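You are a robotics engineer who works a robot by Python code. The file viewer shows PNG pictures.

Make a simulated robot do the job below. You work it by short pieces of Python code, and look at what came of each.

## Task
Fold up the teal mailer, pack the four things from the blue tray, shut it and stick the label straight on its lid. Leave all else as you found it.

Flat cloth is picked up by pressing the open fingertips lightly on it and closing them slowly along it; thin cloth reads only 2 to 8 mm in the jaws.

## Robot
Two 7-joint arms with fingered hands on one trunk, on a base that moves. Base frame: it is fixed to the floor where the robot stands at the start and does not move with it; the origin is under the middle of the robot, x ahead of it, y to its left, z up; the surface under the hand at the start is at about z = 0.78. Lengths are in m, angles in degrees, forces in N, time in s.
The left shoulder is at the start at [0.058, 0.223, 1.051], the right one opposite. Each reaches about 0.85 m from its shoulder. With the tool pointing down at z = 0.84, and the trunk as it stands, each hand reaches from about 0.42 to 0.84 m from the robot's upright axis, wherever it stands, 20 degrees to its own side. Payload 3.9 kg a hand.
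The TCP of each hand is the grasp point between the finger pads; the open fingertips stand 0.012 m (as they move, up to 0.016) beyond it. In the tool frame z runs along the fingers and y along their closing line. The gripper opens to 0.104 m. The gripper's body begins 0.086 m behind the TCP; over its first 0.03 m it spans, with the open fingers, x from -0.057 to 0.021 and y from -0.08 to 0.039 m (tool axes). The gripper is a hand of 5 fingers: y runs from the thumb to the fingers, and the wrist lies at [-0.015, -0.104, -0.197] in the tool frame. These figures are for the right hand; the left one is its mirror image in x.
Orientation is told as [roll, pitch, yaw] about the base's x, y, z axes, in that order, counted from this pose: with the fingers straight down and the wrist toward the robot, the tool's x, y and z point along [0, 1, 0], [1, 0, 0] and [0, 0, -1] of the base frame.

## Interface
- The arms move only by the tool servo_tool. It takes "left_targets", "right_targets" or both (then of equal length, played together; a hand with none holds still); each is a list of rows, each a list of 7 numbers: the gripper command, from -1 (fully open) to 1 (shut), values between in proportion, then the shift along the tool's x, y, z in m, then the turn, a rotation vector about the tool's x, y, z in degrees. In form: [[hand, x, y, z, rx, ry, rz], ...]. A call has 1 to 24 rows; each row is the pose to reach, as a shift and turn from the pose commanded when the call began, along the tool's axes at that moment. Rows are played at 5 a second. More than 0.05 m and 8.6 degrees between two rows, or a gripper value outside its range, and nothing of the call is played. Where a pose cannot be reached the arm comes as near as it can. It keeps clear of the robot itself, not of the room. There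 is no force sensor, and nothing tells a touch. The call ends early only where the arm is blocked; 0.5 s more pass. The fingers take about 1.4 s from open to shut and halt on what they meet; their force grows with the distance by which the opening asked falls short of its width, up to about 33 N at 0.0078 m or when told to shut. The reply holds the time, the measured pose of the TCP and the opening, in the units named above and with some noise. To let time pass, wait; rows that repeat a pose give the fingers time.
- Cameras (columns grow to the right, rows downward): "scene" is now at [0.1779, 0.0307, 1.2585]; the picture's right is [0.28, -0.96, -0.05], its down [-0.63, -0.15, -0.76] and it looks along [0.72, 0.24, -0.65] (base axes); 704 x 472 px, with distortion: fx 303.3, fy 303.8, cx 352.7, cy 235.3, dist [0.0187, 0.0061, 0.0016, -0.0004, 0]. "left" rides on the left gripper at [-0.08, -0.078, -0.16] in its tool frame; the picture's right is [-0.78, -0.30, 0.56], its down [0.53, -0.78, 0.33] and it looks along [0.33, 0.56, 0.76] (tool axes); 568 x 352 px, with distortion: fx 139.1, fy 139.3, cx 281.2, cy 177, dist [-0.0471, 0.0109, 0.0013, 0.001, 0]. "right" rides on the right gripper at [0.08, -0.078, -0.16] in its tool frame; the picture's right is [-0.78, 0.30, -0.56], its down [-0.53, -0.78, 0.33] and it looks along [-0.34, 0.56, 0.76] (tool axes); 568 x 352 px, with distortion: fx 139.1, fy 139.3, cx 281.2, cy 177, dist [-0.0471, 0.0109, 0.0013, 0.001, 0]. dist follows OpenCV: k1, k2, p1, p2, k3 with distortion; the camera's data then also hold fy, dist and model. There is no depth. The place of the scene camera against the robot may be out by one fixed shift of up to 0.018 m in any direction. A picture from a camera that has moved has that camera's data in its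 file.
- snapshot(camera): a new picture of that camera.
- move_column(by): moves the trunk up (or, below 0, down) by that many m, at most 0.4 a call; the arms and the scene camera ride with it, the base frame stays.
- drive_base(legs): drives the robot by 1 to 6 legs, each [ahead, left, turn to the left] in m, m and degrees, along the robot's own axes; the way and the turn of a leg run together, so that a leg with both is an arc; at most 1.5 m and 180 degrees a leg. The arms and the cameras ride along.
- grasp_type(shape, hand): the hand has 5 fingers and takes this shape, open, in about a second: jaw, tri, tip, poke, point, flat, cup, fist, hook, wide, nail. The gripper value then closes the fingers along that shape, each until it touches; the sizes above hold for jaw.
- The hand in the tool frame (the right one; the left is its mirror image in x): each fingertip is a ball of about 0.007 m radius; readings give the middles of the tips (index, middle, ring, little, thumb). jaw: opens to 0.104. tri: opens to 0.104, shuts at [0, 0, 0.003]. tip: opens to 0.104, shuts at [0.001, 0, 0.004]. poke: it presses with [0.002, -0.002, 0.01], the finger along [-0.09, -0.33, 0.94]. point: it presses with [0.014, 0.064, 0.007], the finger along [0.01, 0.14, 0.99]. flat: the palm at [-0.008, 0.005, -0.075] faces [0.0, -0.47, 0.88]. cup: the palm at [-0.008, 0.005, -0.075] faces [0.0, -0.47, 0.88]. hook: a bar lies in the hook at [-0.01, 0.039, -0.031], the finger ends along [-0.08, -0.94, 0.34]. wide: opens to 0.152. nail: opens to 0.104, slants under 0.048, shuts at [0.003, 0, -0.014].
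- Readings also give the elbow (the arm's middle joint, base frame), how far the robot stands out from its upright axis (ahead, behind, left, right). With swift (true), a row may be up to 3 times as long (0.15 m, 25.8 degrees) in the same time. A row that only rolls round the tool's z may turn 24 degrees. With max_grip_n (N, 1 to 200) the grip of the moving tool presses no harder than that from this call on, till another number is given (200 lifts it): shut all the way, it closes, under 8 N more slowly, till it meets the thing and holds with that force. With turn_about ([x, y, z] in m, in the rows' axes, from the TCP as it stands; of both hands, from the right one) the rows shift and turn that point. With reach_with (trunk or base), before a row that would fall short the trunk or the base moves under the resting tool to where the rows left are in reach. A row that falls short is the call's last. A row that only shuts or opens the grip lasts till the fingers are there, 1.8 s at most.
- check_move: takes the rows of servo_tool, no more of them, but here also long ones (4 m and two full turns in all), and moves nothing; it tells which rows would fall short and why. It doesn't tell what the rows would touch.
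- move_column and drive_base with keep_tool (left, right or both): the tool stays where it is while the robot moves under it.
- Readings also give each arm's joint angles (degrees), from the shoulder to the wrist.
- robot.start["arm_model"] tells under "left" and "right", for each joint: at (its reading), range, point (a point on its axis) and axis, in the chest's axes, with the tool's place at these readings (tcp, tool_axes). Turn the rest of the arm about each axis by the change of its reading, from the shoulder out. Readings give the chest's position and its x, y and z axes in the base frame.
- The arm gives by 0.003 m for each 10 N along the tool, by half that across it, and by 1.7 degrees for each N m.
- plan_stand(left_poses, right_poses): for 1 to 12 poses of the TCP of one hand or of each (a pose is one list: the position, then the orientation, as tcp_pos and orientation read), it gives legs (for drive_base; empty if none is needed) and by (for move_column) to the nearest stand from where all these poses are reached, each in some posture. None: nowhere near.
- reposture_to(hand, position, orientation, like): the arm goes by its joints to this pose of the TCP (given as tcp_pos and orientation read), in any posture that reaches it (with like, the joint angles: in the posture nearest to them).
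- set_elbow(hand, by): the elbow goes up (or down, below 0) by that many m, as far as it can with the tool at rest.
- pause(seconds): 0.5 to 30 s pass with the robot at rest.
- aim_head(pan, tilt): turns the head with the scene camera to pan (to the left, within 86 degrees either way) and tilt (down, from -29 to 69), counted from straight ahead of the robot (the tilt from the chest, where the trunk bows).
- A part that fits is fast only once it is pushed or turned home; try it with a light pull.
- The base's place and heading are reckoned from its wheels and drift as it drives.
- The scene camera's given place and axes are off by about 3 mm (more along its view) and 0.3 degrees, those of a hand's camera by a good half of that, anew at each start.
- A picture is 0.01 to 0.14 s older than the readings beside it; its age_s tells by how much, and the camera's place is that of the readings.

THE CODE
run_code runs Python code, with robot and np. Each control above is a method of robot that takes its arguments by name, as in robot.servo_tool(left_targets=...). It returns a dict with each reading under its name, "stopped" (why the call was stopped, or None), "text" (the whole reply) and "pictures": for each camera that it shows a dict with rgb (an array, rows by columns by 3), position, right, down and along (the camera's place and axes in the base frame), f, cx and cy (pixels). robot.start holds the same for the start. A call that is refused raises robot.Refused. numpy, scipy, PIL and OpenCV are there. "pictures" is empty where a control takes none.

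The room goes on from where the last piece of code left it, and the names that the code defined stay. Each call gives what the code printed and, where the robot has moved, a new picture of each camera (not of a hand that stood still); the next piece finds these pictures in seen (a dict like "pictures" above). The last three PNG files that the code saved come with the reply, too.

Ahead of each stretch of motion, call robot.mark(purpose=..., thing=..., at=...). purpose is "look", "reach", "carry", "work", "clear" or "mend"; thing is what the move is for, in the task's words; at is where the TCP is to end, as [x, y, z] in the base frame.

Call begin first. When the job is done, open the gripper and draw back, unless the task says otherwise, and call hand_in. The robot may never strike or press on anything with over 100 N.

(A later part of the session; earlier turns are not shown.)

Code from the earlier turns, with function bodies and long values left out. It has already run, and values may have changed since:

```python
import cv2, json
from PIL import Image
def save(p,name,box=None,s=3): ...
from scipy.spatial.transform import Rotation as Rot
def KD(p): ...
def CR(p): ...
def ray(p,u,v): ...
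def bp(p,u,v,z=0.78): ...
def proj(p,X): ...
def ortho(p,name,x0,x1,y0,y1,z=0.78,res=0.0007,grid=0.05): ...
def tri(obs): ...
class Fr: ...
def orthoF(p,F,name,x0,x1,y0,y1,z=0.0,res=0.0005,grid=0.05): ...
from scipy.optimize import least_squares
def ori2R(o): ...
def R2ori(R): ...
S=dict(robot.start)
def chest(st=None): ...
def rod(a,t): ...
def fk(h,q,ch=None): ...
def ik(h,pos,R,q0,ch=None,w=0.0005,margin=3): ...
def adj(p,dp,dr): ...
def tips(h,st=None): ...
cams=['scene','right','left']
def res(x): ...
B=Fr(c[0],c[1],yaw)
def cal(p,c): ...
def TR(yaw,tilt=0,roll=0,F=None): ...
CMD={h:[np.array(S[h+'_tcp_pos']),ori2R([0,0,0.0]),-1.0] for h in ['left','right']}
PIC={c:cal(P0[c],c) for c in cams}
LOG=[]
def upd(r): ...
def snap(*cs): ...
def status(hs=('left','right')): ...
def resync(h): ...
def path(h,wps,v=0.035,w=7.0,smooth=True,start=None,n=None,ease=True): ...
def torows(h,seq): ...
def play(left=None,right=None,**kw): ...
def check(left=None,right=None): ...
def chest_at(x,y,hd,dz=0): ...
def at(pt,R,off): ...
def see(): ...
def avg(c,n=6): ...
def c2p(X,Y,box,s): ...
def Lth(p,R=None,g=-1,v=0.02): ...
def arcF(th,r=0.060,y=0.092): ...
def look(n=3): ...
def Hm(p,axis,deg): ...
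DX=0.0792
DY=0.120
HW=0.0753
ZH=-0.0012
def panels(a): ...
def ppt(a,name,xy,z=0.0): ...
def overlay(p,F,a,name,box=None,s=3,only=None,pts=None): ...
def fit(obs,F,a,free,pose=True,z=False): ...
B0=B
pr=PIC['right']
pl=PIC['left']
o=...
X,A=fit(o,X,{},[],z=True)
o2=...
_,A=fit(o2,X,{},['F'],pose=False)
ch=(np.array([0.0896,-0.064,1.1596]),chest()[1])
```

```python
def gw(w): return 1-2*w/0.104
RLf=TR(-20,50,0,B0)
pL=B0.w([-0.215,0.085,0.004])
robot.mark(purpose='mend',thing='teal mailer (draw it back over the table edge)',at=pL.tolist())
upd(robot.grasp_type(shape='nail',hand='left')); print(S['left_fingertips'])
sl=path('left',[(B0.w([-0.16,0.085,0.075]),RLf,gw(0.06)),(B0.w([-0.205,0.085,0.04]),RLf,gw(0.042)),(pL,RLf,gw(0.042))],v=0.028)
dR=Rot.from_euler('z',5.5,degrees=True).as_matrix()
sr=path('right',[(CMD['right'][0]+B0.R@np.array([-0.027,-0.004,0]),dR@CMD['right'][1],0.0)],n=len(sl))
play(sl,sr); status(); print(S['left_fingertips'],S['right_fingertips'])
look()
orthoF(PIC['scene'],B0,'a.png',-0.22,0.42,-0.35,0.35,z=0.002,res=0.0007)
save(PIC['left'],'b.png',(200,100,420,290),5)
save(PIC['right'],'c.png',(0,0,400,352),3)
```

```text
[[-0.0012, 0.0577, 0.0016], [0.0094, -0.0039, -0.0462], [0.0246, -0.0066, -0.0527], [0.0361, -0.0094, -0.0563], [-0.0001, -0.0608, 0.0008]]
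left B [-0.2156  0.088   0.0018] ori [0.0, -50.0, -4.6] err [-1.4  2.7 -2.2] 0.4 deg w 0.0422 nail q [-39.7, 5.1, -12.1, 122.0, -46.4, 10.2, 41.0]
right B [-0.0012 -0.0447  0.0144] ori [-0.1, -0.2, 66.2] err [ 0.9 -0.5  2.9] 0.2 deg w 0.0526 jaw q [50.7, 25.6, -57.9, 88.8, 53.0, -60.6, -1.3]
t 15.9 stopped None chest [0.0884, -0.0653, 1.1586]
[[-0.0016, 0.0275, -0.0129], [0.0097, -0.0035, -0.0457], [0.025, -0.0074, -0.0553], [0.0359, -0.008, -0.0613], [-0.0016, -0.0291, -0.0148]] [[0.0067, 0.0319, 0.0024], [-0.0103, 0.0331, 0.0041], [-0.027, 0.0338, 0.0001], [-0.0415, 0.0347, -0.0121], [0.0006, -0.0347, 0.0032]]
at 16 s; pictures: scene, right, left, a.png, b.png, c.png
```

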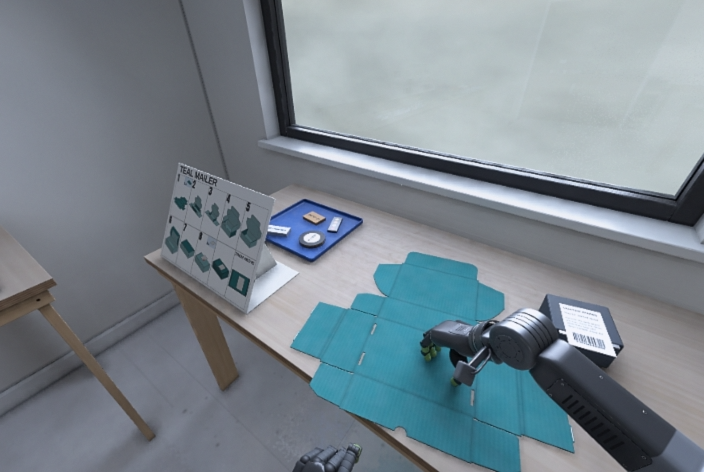

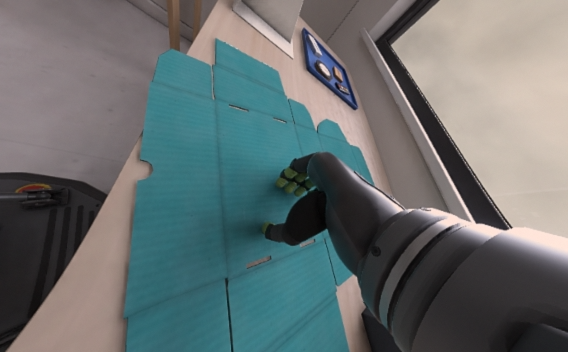

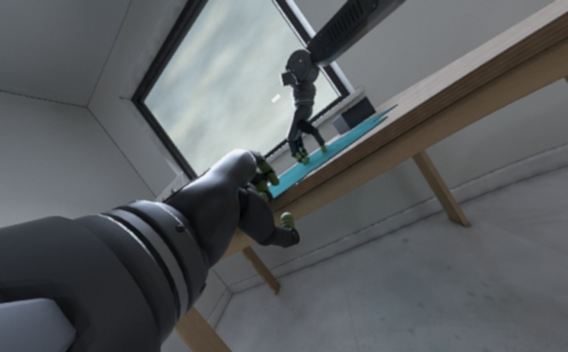

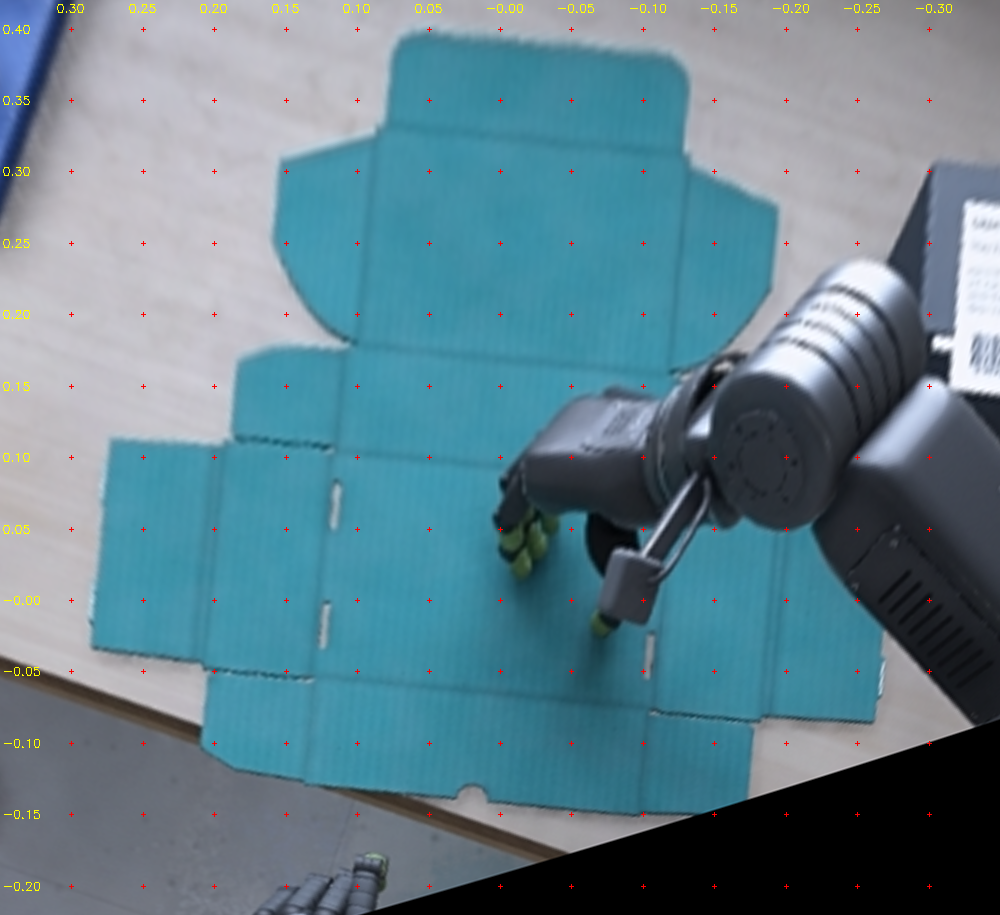

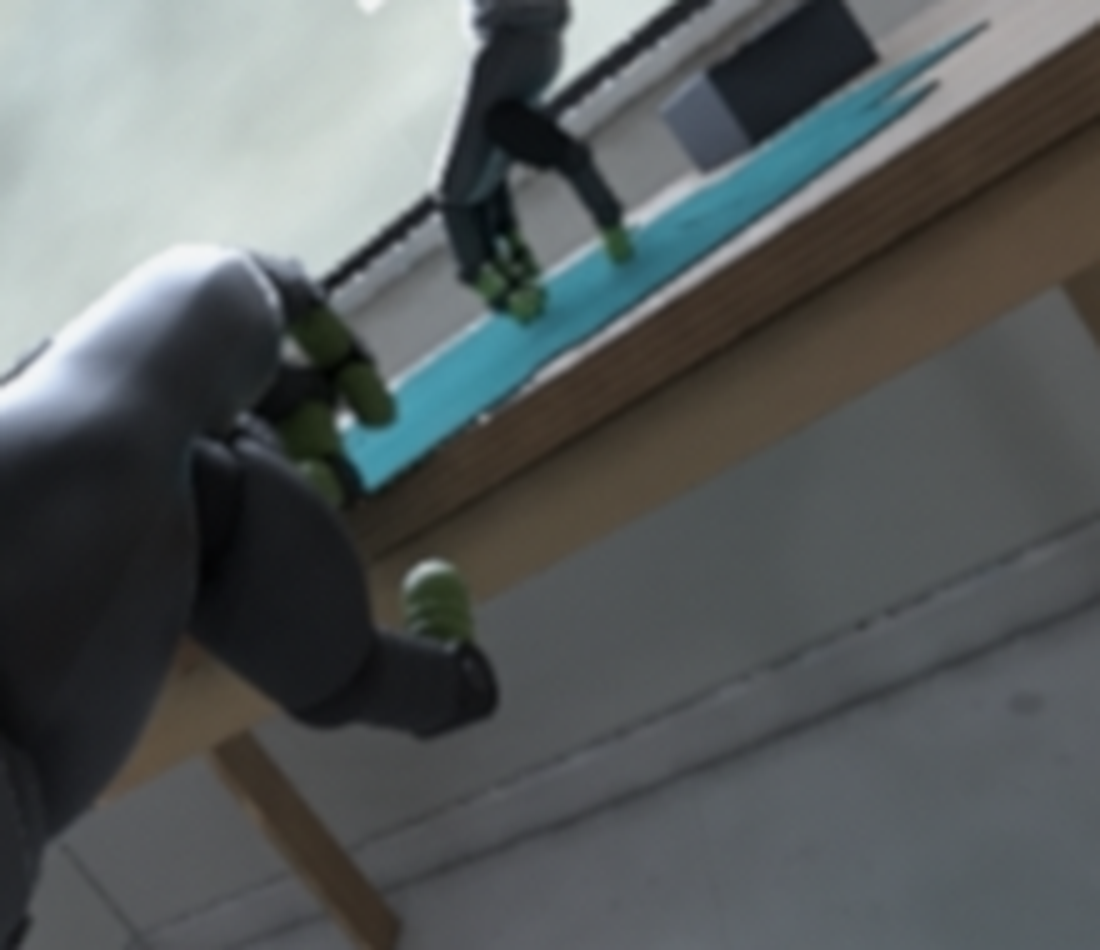

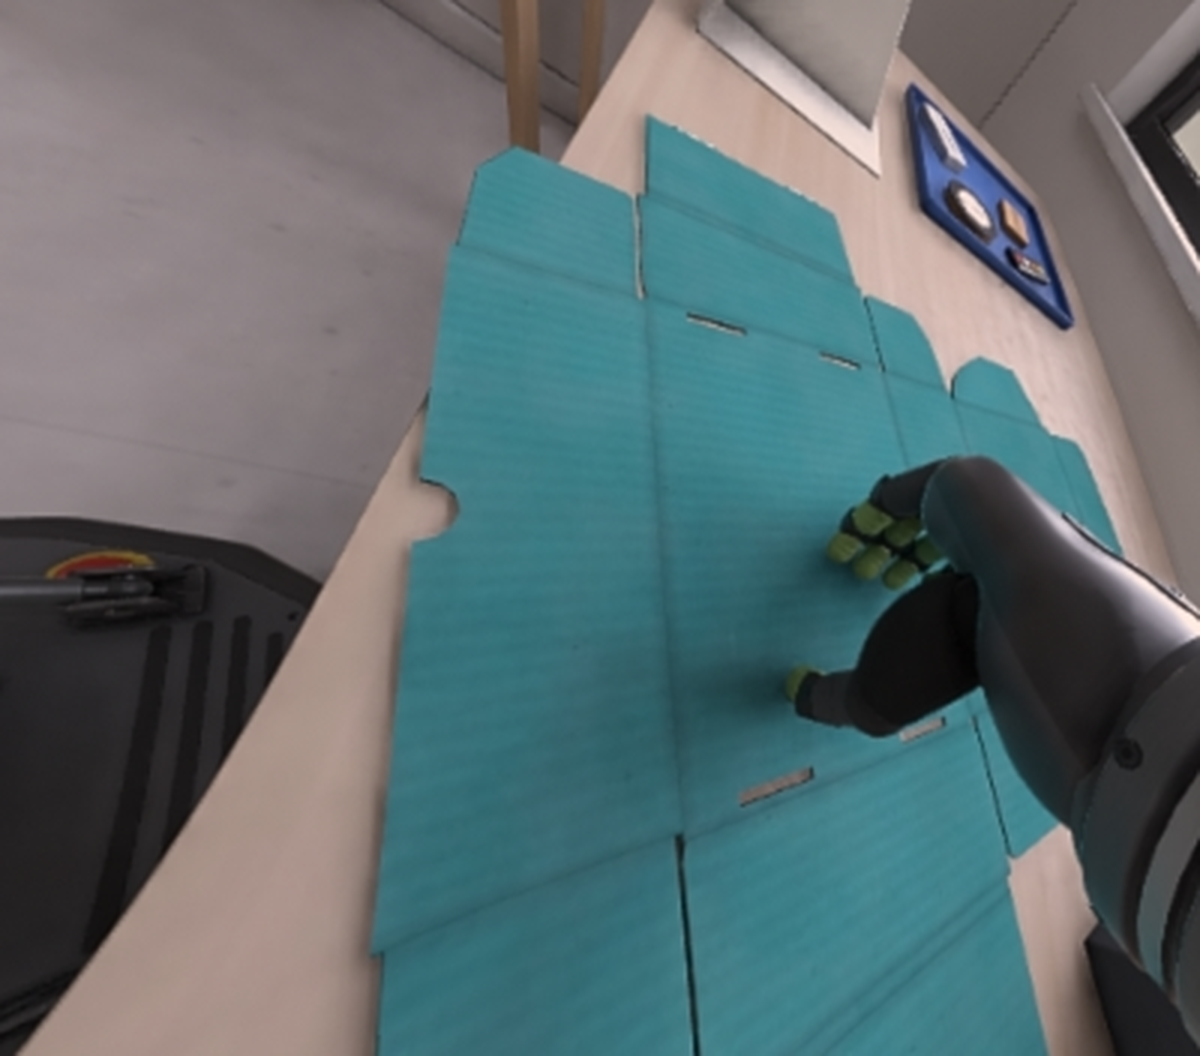

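```python
def toolpt(h,u,v,x):
    p=PIC[h]; R=ori2R(S[h+'_orientation']); o=R.T@(p['position']-np.array(S[h+'_tcp_pos'])); d=R.T@ray(p,u,v)
    return o+d*(x-o[0])/d[0]
avg('left',8)
save(PIC['left'],'a.png',(235,155,315,255),12)
for nm,(a,b) in {'tip':(435,590),'ip':(470,685),'mp':(340,680),'itip':(373,400),'idip':(345,360)}.items():
    u,v=c2p(a,b,(200,100),5); print(nm,toolpt('left',u,v,-0.0016).round(4))
print(proj(PIC['left'],tips('left')))
```

```text
tip [-0.0016 -0.0225 -0.0103]
ip [-0.0016 -0.0459 -0.0091]
mp [-0.0016 -0.0452 -0.0561]
itip [-0.0016  0.0377 -0.0089]
idip [-0.0016  0.0493 -0.0176]
[[274.34893245 184.28350935]
 [257.10751811 202.90908357]
 [242.1913053  210.77754749]
 [231.58087504 214.85773842]
 [286.27253015 222.27619438]]
at 16 s; pictures: a.png
```

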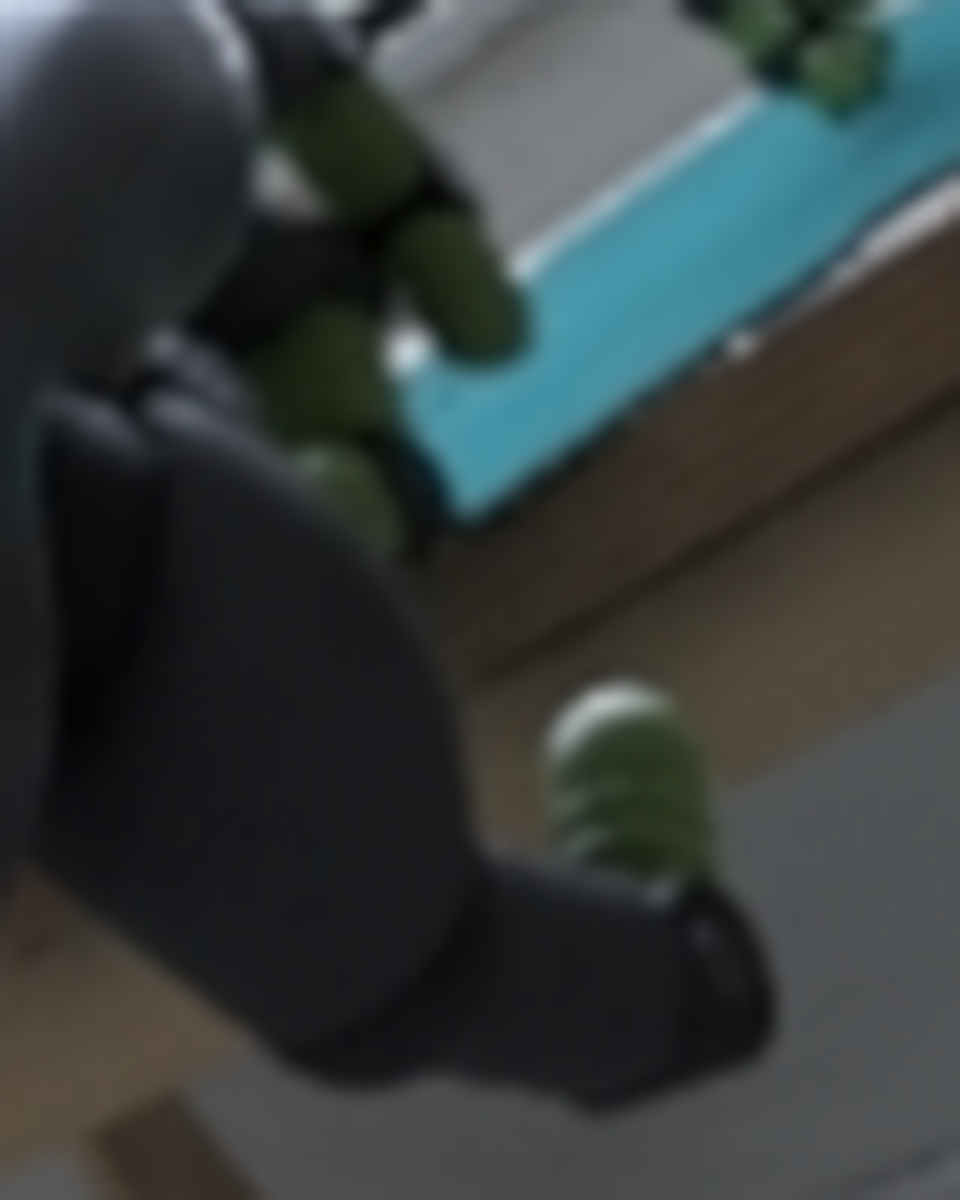

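```python
RRh=TR(68,-18,0,X)
tipg=np.array([-0.008,0.106,-0.02])
pR=at(X.w([0.035,0.0,0.035]),RRh,tipg)
robot.mark(purpose='mend',thing='teal mailer (hold the base with the finger pads)',at=pR.tolist())
sr=path('right',[(CMD['right'][0]+np.array([0,-0.008,0.02]),None,-0.2),(pR,RRh,-1.0)],v=0.025)
play(right=sr)
upd(robot.grasp_type(shape='flat',hand='right')); status(); print(S['right_fingertips']); print(X.l(tips('right')).round(4))
look()
save(PIC['left'],'b.png',(240,40,460,230),5)
```

```text
left B [-0.2157  0.088   0.0019] ori [0.0, -49.9, -4.4] err [-1.5  2.7 -2.1] 0.2 deg w 0.0422 nail q [-40.1, 4.1, -11.4, 122.2, -51.4, 10.9, 45.5]
right B [-0.0122 -0.0906  0.0482] ori [0.0, 17.8, 77.8] err [-1.1 -0.9 -1.9] 0.3 deg w 0.0001 flat q [62.1, 24.1, -61.4, 82.6, 64.5, -80.8, -13.5]
t 18.9 stopped None chest [0.0888, -0.0649, 1.1598]
[[0.0105, 0.092, -0.0195], [-0.0105, 0.1014, -0.015], [-0.0318, 0.0923, -0.0176], [-0.053, 0.0724, -0.0307], [0.0462, 0.0531, -0.0461]]
[[ 0.0119 -0.0063  0.0373]
 [ 0.0342 -0.0072  0.0302]
 [ 0.0509 -0.0226  0.0354]
 [ 0.0649 -0.0444  0.054 ]
 [-0.0321 -0.0195  0.0745]]
at 19 s; pictures: scene, right, b.png
```

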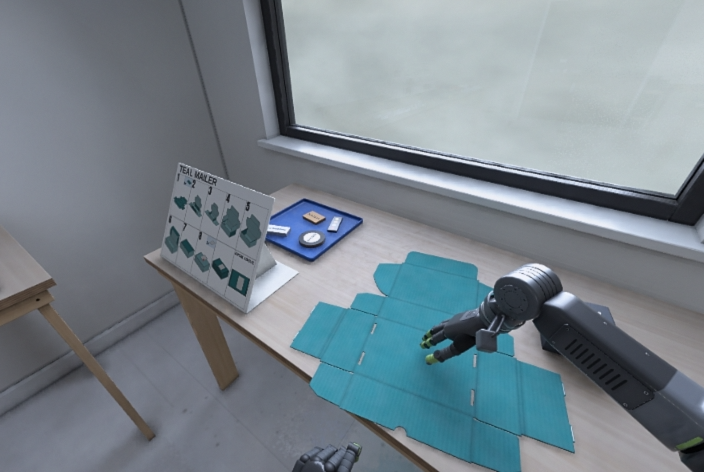

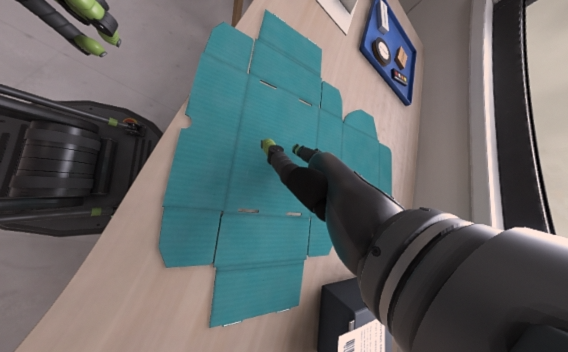

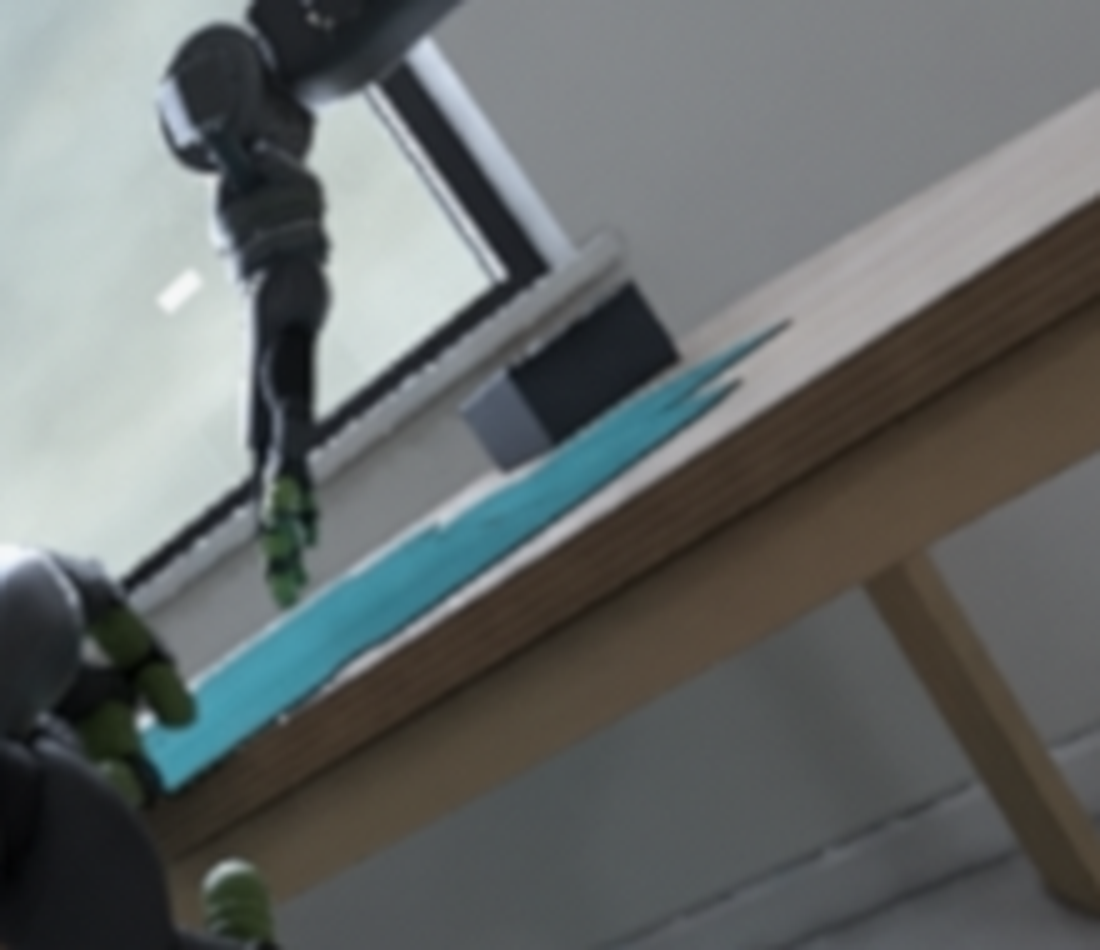

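```python
avg('right',10)
save(PIC['right'],'a.png',(30,0,140,70),12)
pr=PIC['right']; pl=PIC['left']
print(proj(pr,tips('left')))
```

```text
[[108.17367935  34.89937473]
 [ 40.01531873 -21.25955212]
 [ 22.08222056 -56.02943551]
 [  9.28306922 -84.00313062]
 [ 92.36793723  45.18924416]]
at 19 s; pictures: a.png
```

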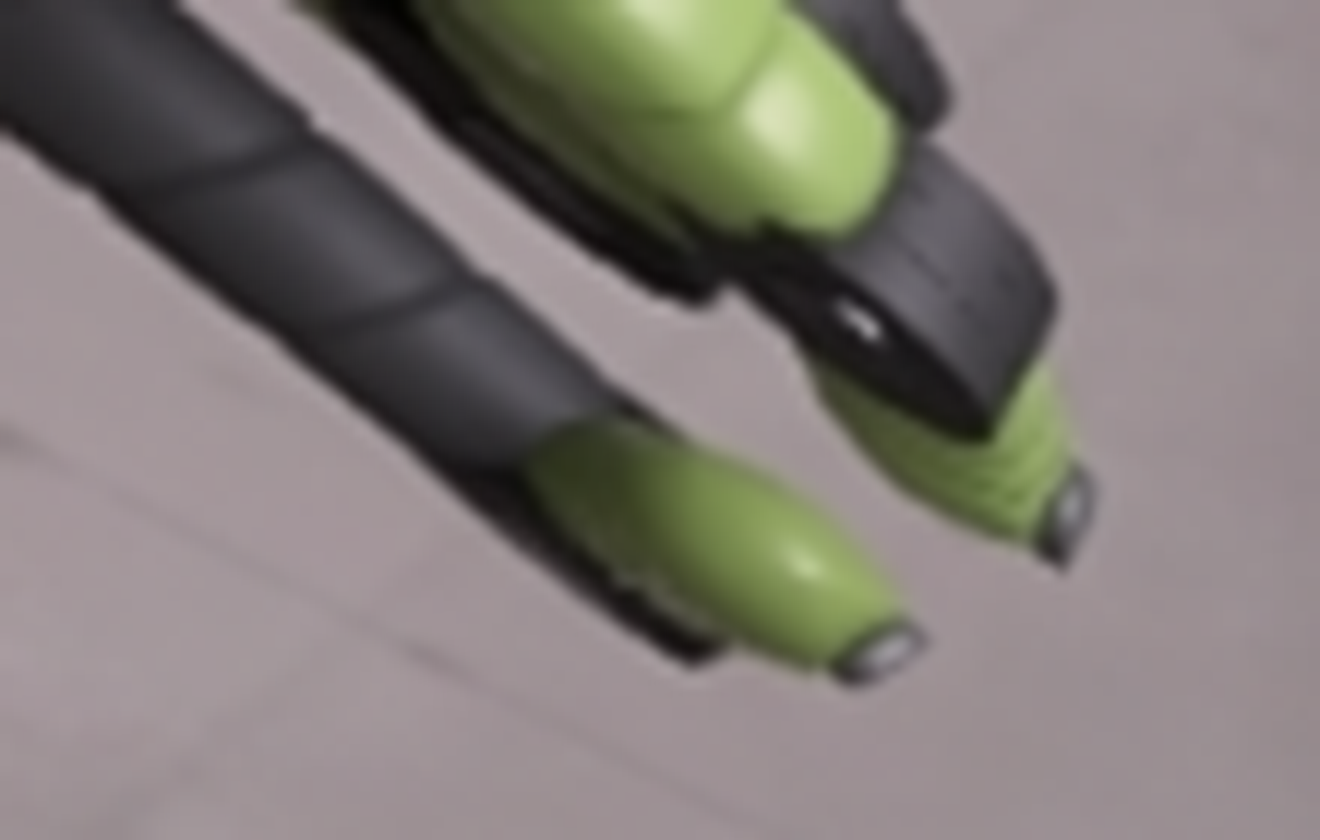

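```python
def virt(p,target,up,name,half=0.04,N=900,marks=None):
    o=np.array(p['position']); d=np.array(target)-o; L=np.linalg.norm(d); d/=L
    r=np.cross(d,up); r/=np.linalg.norm(r); dn=np.cross(d,r)
    g=np.linspace(-half,half,N); U,V=np.meshgrid(g,g)
    Pn=np.array(target)+U.ravel()[:,None]*r+V.ravel()[:,None]*dn
    uv=proj(p,Pn).astype(np.float32)
    im=np.ascontiguousarray(cv2.remap(p['rgb'],uv[:,0].reshape(N,N),uv[:,1].reshape(N,N),cv2.INTER_CUBIC))
    def pp(Q):
        q=np.array(Q)-o; q=q*L/(q@d); return (int((q@r+half)/(2*half)*N),int((q@dn+half)/(2*half)*N))
    if marks is not None:
        for Q in marks: cv2.drawMarker(im,pp(Q),(255,0,0),cv2.MARKER_CROSS,9,1)
    if name: Image.fromarray(im).save(name)
    return im
RL=ori2R(S['left_orientation']); tl=np.array(S['left_tcp_pos'])
oo=RL.T@(pr['position']-tl); print('cam in left tool',oo.round(3))
for nm,(a,b) in {'thumb nail c':(880,650),'thumb nail front':(925,640),'thumb nail back':(840,680),'index nail c':(1065,515),'index nail front':(1062,570),'index nail back':(1080,465),'thumb hub':(600,540),'index hub':(900,310),'thumb ball':(800,580),'index ball':(980,470)}.items():
    u,v=c2p(a,b,(30,0),12); d=RL.T@ray(pr,u,v); print(nm,(oo+d*(-0.0016-oo[0])/d[0]).round(4))
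virt(pr,tl+RL@np.array([0,0,-0.02]),-RL[:,2],'a.png',0.05,marks=[tl+RL@np.array([-0.0016,y,z]) for y in np.arange(-0.05,0.051,0.01) for z in np.arange(-0.03,0.011,0.01)])
```

```text
cam in left tool [-0.11   0.281 -0.013]
thumb nail c [-0.0016 -0.0304 -0.0067]
thumb nail front [-0.0016 -0.0191 -0.0057]
thumb nail back [-0.0016 -0.0468 -0.0068]
index nail c [-0.0016  0.0302 -0.0064]
index nail front [-0.0016  0.0198 -0.0043]
index nail back [-0.0016  0.0406 -0.0077]
thumb hub [-0.0016 -0.0571 -0.0202]
index hub [-0.0016  0.0396 -0.0172]
thumb ball [-0.0016 -0.0282 -0.0122]
index ball [-0.0016  0.0251 -0.0104]
at 19 s; pictures: a.png
```

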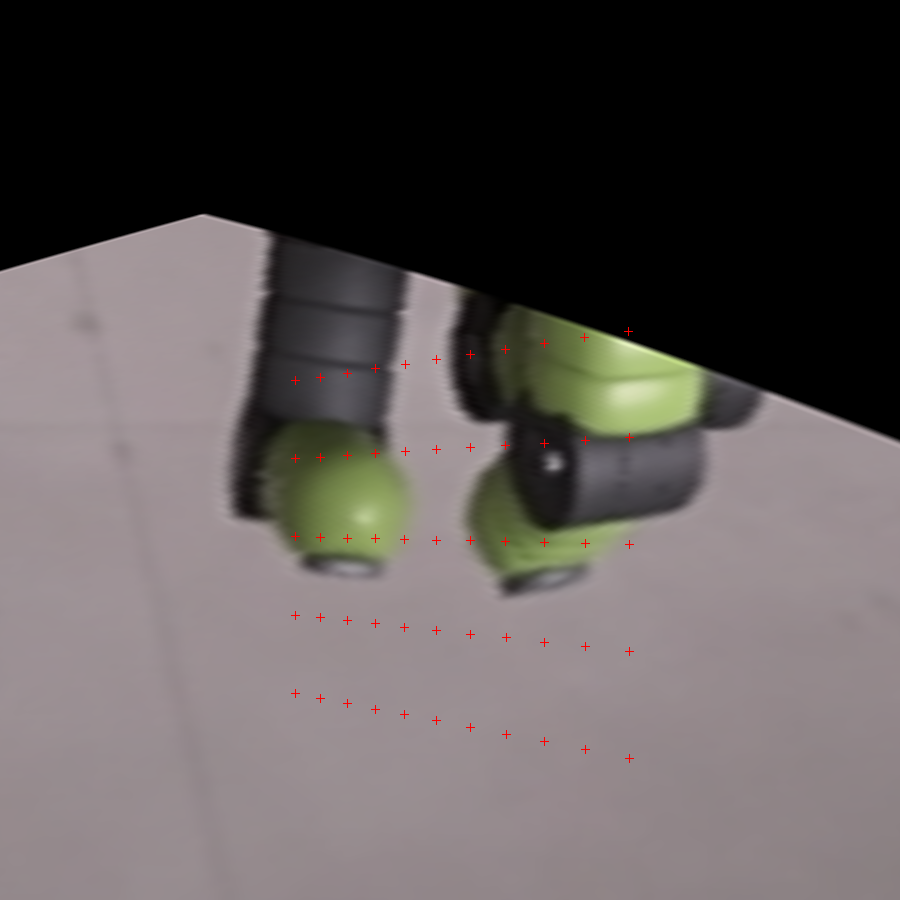

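```python
MID=np.array([-0.0105,0.1014,-0.015])
R2=TR(73,-18,0,X)
sr=path('right',[(at(X.w([0.045,0.005,0.011]),RRh,MID),RRh,-1,0.015),(at(X.w([0.045,0.005,0.001]),RRh,MID),RRh,-1,0.005),(at(X.w([0.017,0.003,0.001]),R2,MID),R2,-1,0.008)])
robot.mark(purpose='mend',thing='teal mailer (draw it back over the table edge)',at=sr[-1][0].tolist())
play(right=sr); status(); print(S['right_fingertips']); print(X.l(tips('right')).round(4))
look()
orthoF(PIC['scene'],X,'a.png',-0.22,0.42,-0.35,0.35,z=0.001,res=0.0007)
save(PIC['left'],'b.png',(240,40,460,230),5)
save(PIC['right'],'c.png',(80,0,440,352),3)
```

```text
left B [-0.2158  0.088   0.002 ] ori [0.0, -49.9, -4.4] err [-1.6  2.7 -2. ] 0.2 deg w 0.0422 nail q [-40.1, 4.1, -11.4, 122.2, -51.4, 10.9, 45.5]
right B [-0.0193 -0.0823  0.0198] ori [-0.2, 17.2, 82.4] err [0.8 1.4 0.4] 1.0 deg w 0.0001 flat q [59.4, 23.5, -62.5, 81.6, 63.9, -77.6, -18.6]
t 21.1 stopped None chest [0.0887, -0.0649, 1.1599]
[[0.0125, 0.0929, -0.0206], [-0.0106, 0.108, -0.0218], [-0.0314, 0.0971, -0.0242], [-0.0538, 0.0739, -0.0331], [0.0409, 0.0562, -0.0471]]
[[-0.0049  0.0048  0.0106]
 [ 0.0216  0.0119  0.0074]
 [ 0.0385 -0.0036  0.013 ]
 [ 0.0539 -0.029   0.0284]
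 [-0.0403 -0.0126  0.0467]]
at 21 s; pictures: scene, right, a.png, b.png, c.png
```

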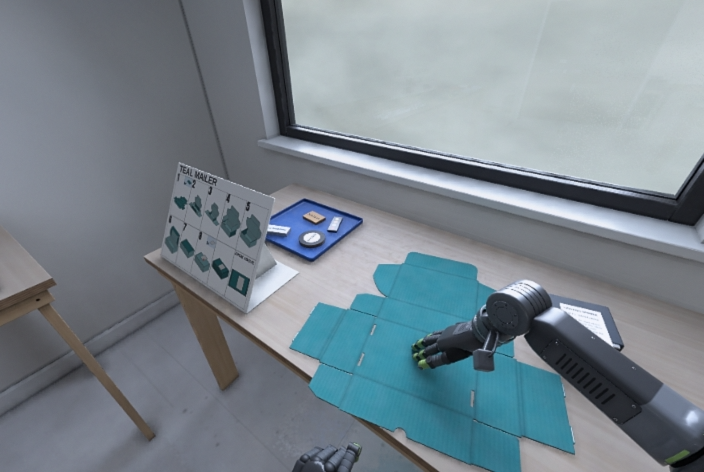

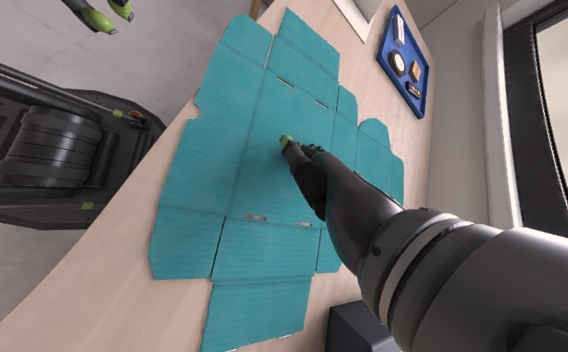

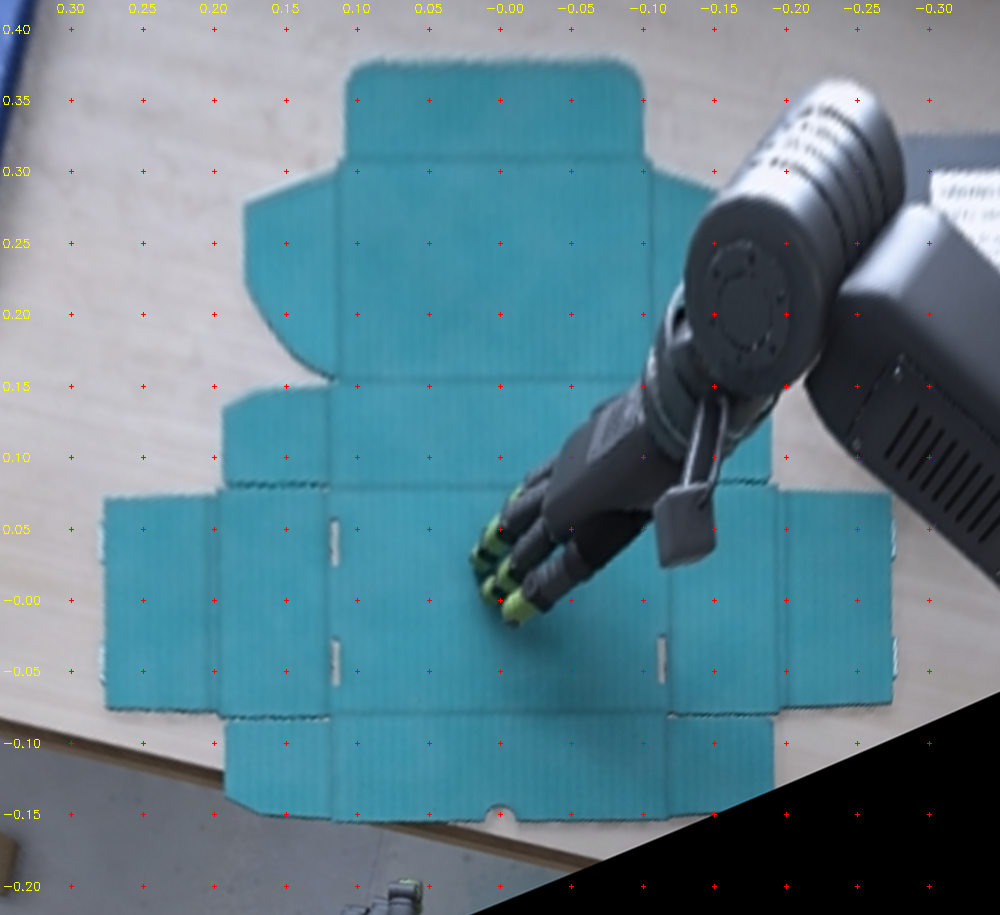

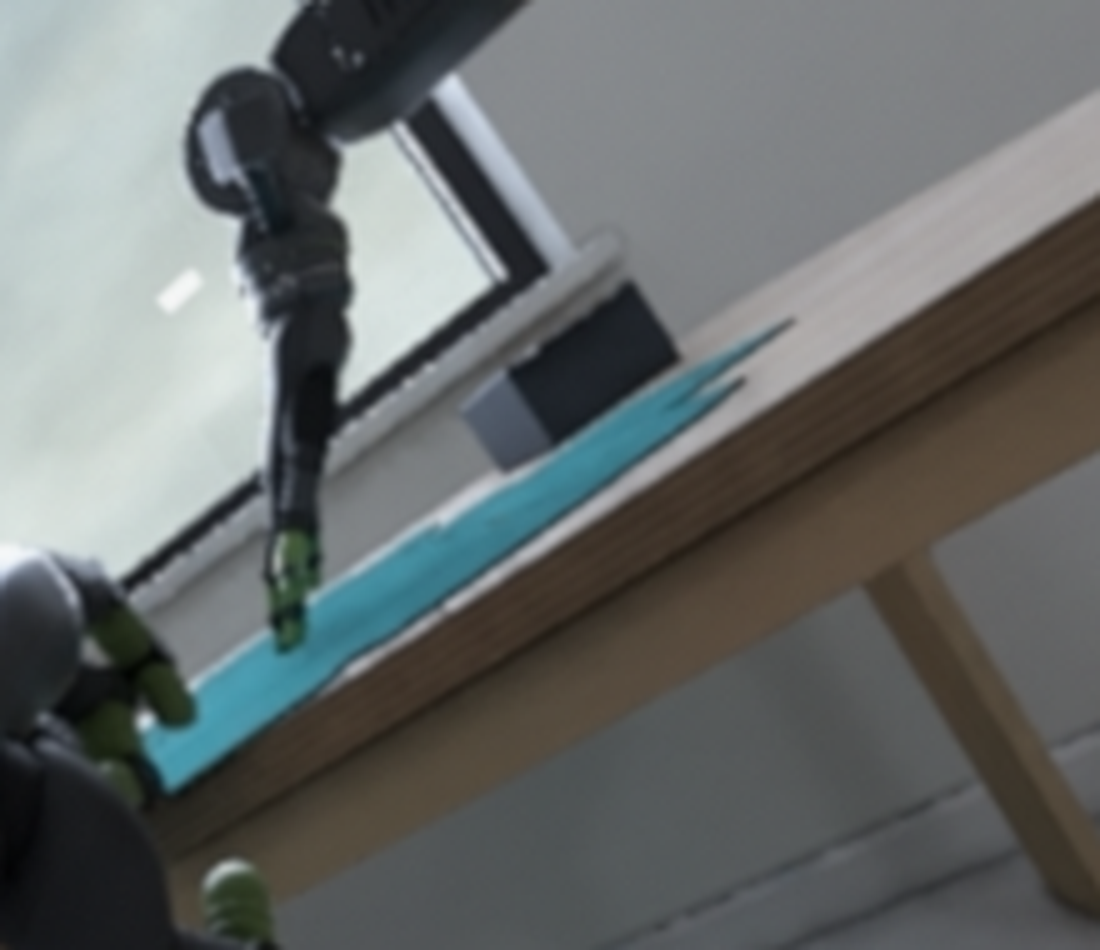

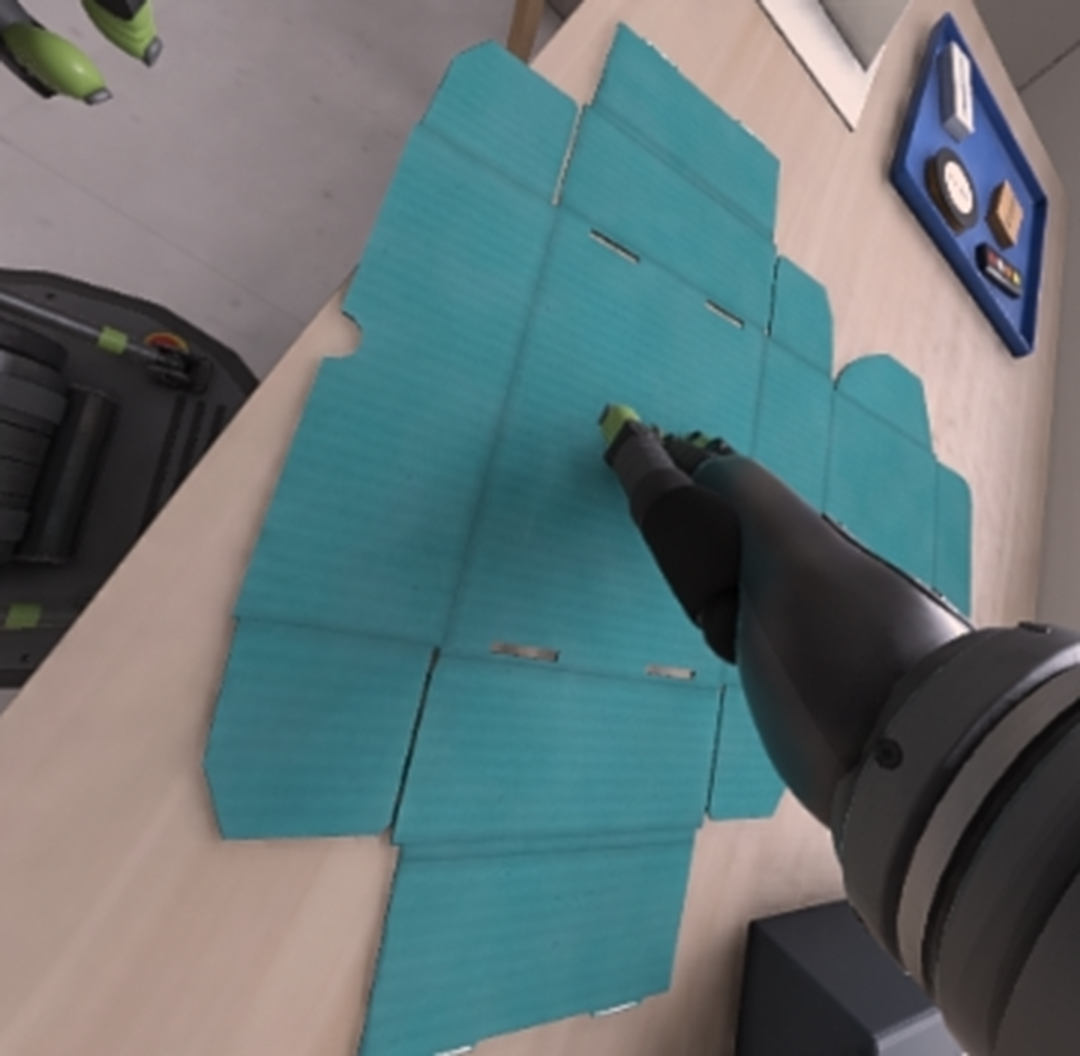

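```python
CMD['left'][0]=CMD['left'][0]+np.array([-1.0,1.8,-1.0])/1000
CMD['right'][0]=CMD['right'][0]+np.array([-0.3,-0.3,-1.0])/1000
X=Fr(*(X.w([-0.0012,0.0005,0])[:2]),10.1,0.782)
NT={'left':np.array([-0.0016,-0.019,-0.0052]),'right':np.array([0.0016,-0.019,-0.0052])}
RRh=TR(80,0,0,X)
pR=X.w([-0.003,-0.05,0.045])
robot.mark(purpose='reach',thing='teal mailer (base and front wall)',at=pR.tolist())
RLn=TR(-8,6.5,0,X)
sr=path('right',[(CMD['right'][0]+np.array([0,0,0.02]),None,-1),(pR,RRh,-1.0)],v=0.025)
pL=at(X.w([-0.163,-0.025,0.014]),RLn,NT['left'])
sl=path('left',[(X.w([-0.205,0.07,0.035]),TR(-12,38,0,X),None),(pL+np.array([-0.005,0.02,0.012]),TR(-9,12,0,X),None),(pL,RLn,None)])
play(sl,sr)
upd(robot.grasp_type(shape='jaw',hand='right'))
sr=path('right',[(X.w([-0.003,-0.05,0.016]),None,-1,0.018),(X.w([-0.003,-0.05,0.0055]),None,-1,0.004)])
play(right=sr); status(); print(S['right_fingertips'],S['left_fingertips'])
look()
A={}
overlay(PIC['left'],X,A,'a.png',(200,120,420,300),5,pts=np.r_[tips('left'),[CMD['left'][0]+CMD['left'][1]@NT['left']]])
overlay(PIC['right'],X,A,'b.png',(0,40,340,352),3.5,pts=np.r_[tips('left'),[CMD['left'][0]+CMD['left'][1]@NT['left']]])
```

```text
left B [-0.1384 -0.0063  0.0138] ori [0.2, -6.6, 1.8] err [-3.  -0.5  0.8] 0.4 deg w 0.0421 nail q [12.7, 7.8, -46.0, 120.6, -11.4, -85.2, 32.8]
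right B [ 0.0033 -0.0445  0.0134] ori [-0.4, -1.1, 90.1] err [1.2 0.2 5.9] 1.2 deg w 0.1036 jaw q [53.9, 23.2, -56.7, 77.6, 73.6, -63.4, -37.0]
t 26.3 stopped None chest [0.0901, -0.0657, 1.1594]
[[0.0063, 0.0592, 0.0024], [-0.0104, 0.0587, 0.0029], [-0.0279, 0.0601, -0.0005], [-0.043, 0.0568, -0.0189], [0.0001, -0.0598, 0.0011]] [[-0.0016, 0.0275, -0.0129], [0.0097, -0.0035, -0.0457], [0.025, -0.0074, -0.0553], [0.0359, -0.008, -0.0613], [-0.0016, -0.0291, -0.0148]]
at 26 s; pictures: scene, right, left, a.png, b.png
```

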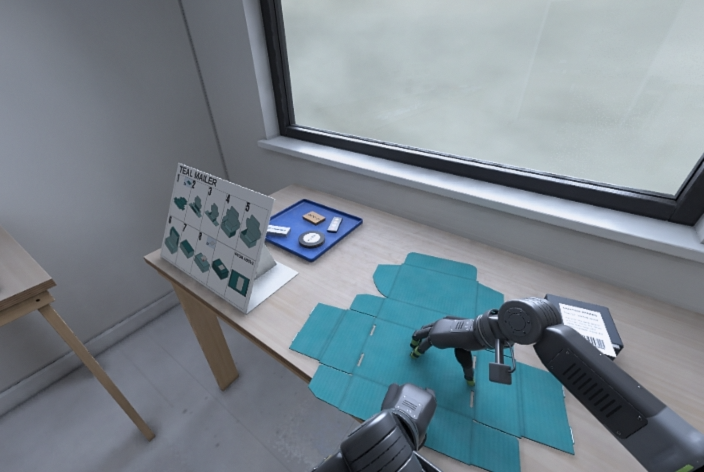

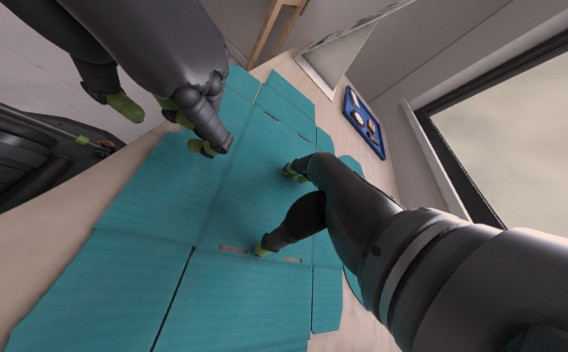

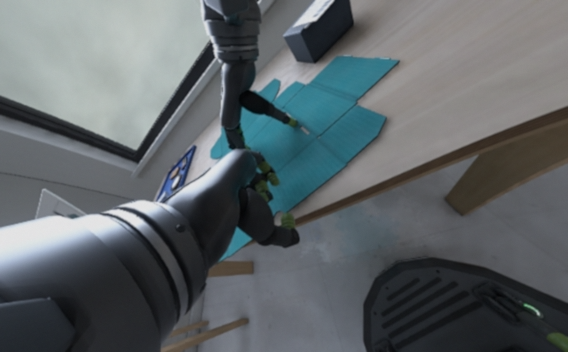

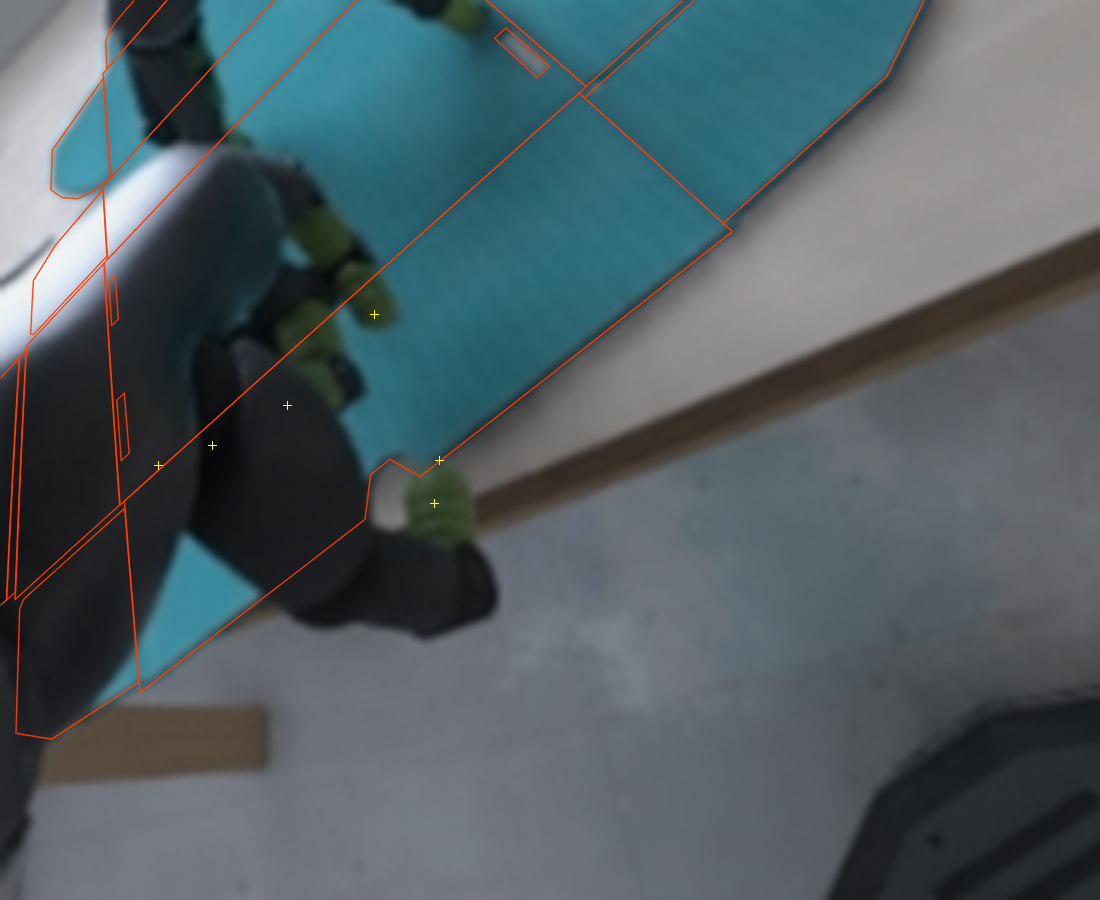

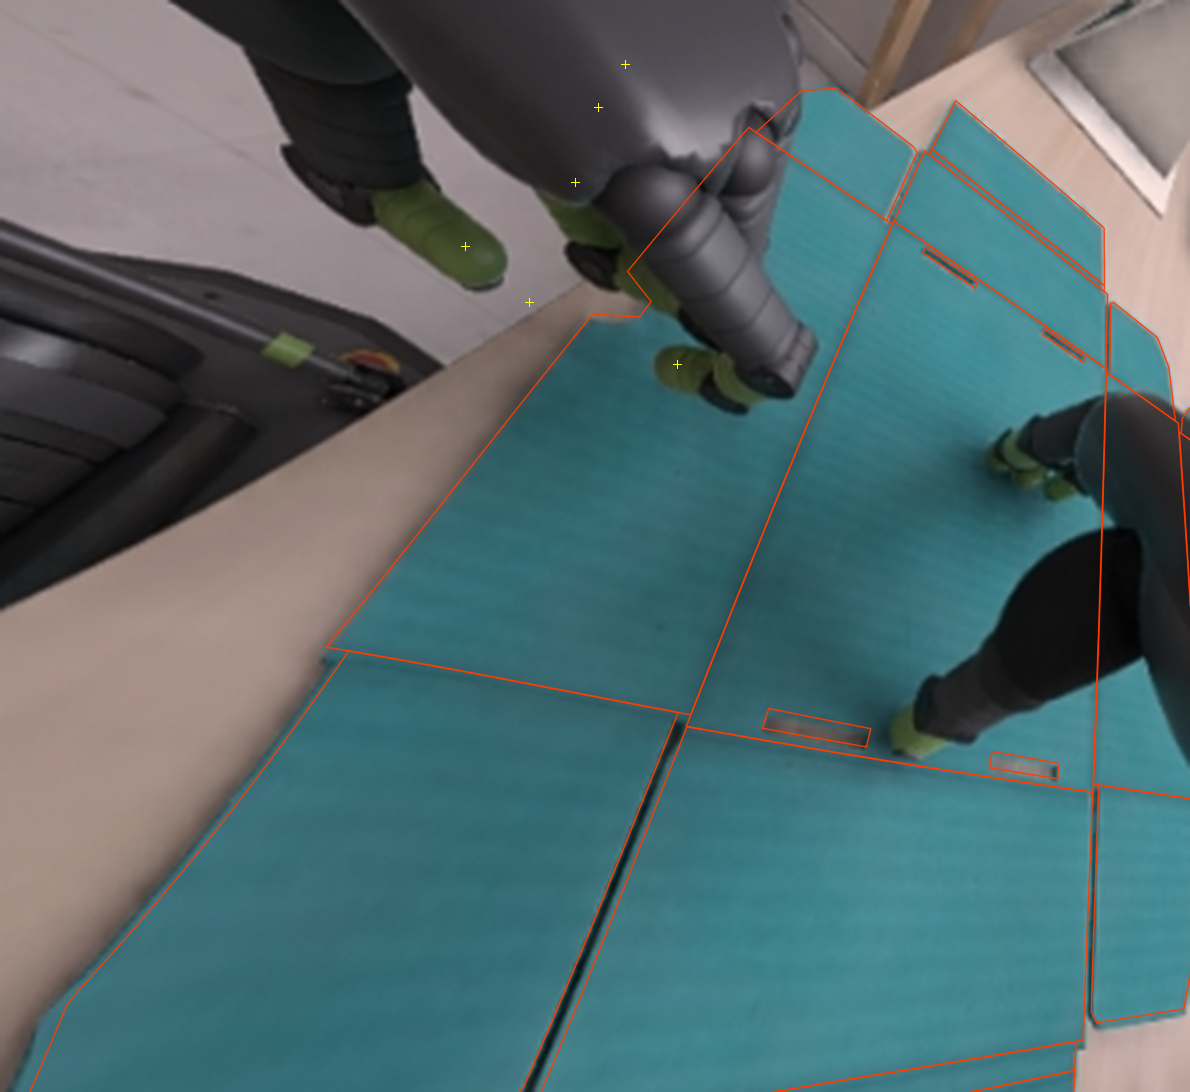

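```python
def Ln(p,R=None,g=None,v=0.01,h='left',F=None):
    R=CMD[h][1] if R is None else R
    return (at((F or X).w(p),R,NT[h]),R,g,v)
sl=path('left',[Ln([-0.161,-0.027,0.002],v=0.008),Ln([-0.160,-0.027,-0.0045],v=0.004),Ln([-0.144,-0.027,-0.0045],v=0.004)])
robot.mark(purpose='work',thing='teal mailer front wall (nail under its edge)',at=sl[-1][0].tolist())
play(sl); status(); print(S['left_fingertips'])
look()
overlay(PIC['left'],X,A,'a.png',(250,160,350,260),10,only=['F'],pts=np.r_[tips('left')[[0,4]]])
save(PIC['right'],'b.png',(70,70,250,230),6)
```

```text
left B [-0.1191 -0.0113 -0.003 ] ori [0.1, -6.4, 1.8] err [-2.2 -1.4  2.5] 0.3 deg w 0.0427 nail q [19.1, 11.6, -50.7, 115.1, -7.3, -82.3, 40.0]
right B [ 0.003  -0.0441  0.0135] ori [-0.5, -1.2, 90.0] err [0.8 0.5 6. ] 1.3 deg w 0.0982 jaw q [53.9, 23.3, -56.6, 77.7, 73.6, -63.3, -36.9]
t 28.6 stopped None chest [0.0889, -0.0646, 1.1594]
[[-0.0016, 0.0275, -0.0129], [0.0097, -0.0035, -0.0457], [0.025, -0.0074, -0.0553], [0.0359, -0.008, -0.0613], [-0.0006, -0.0298, -0.0152]]
at 29 s; pictures: scene, right, left, a.png, b.png
```

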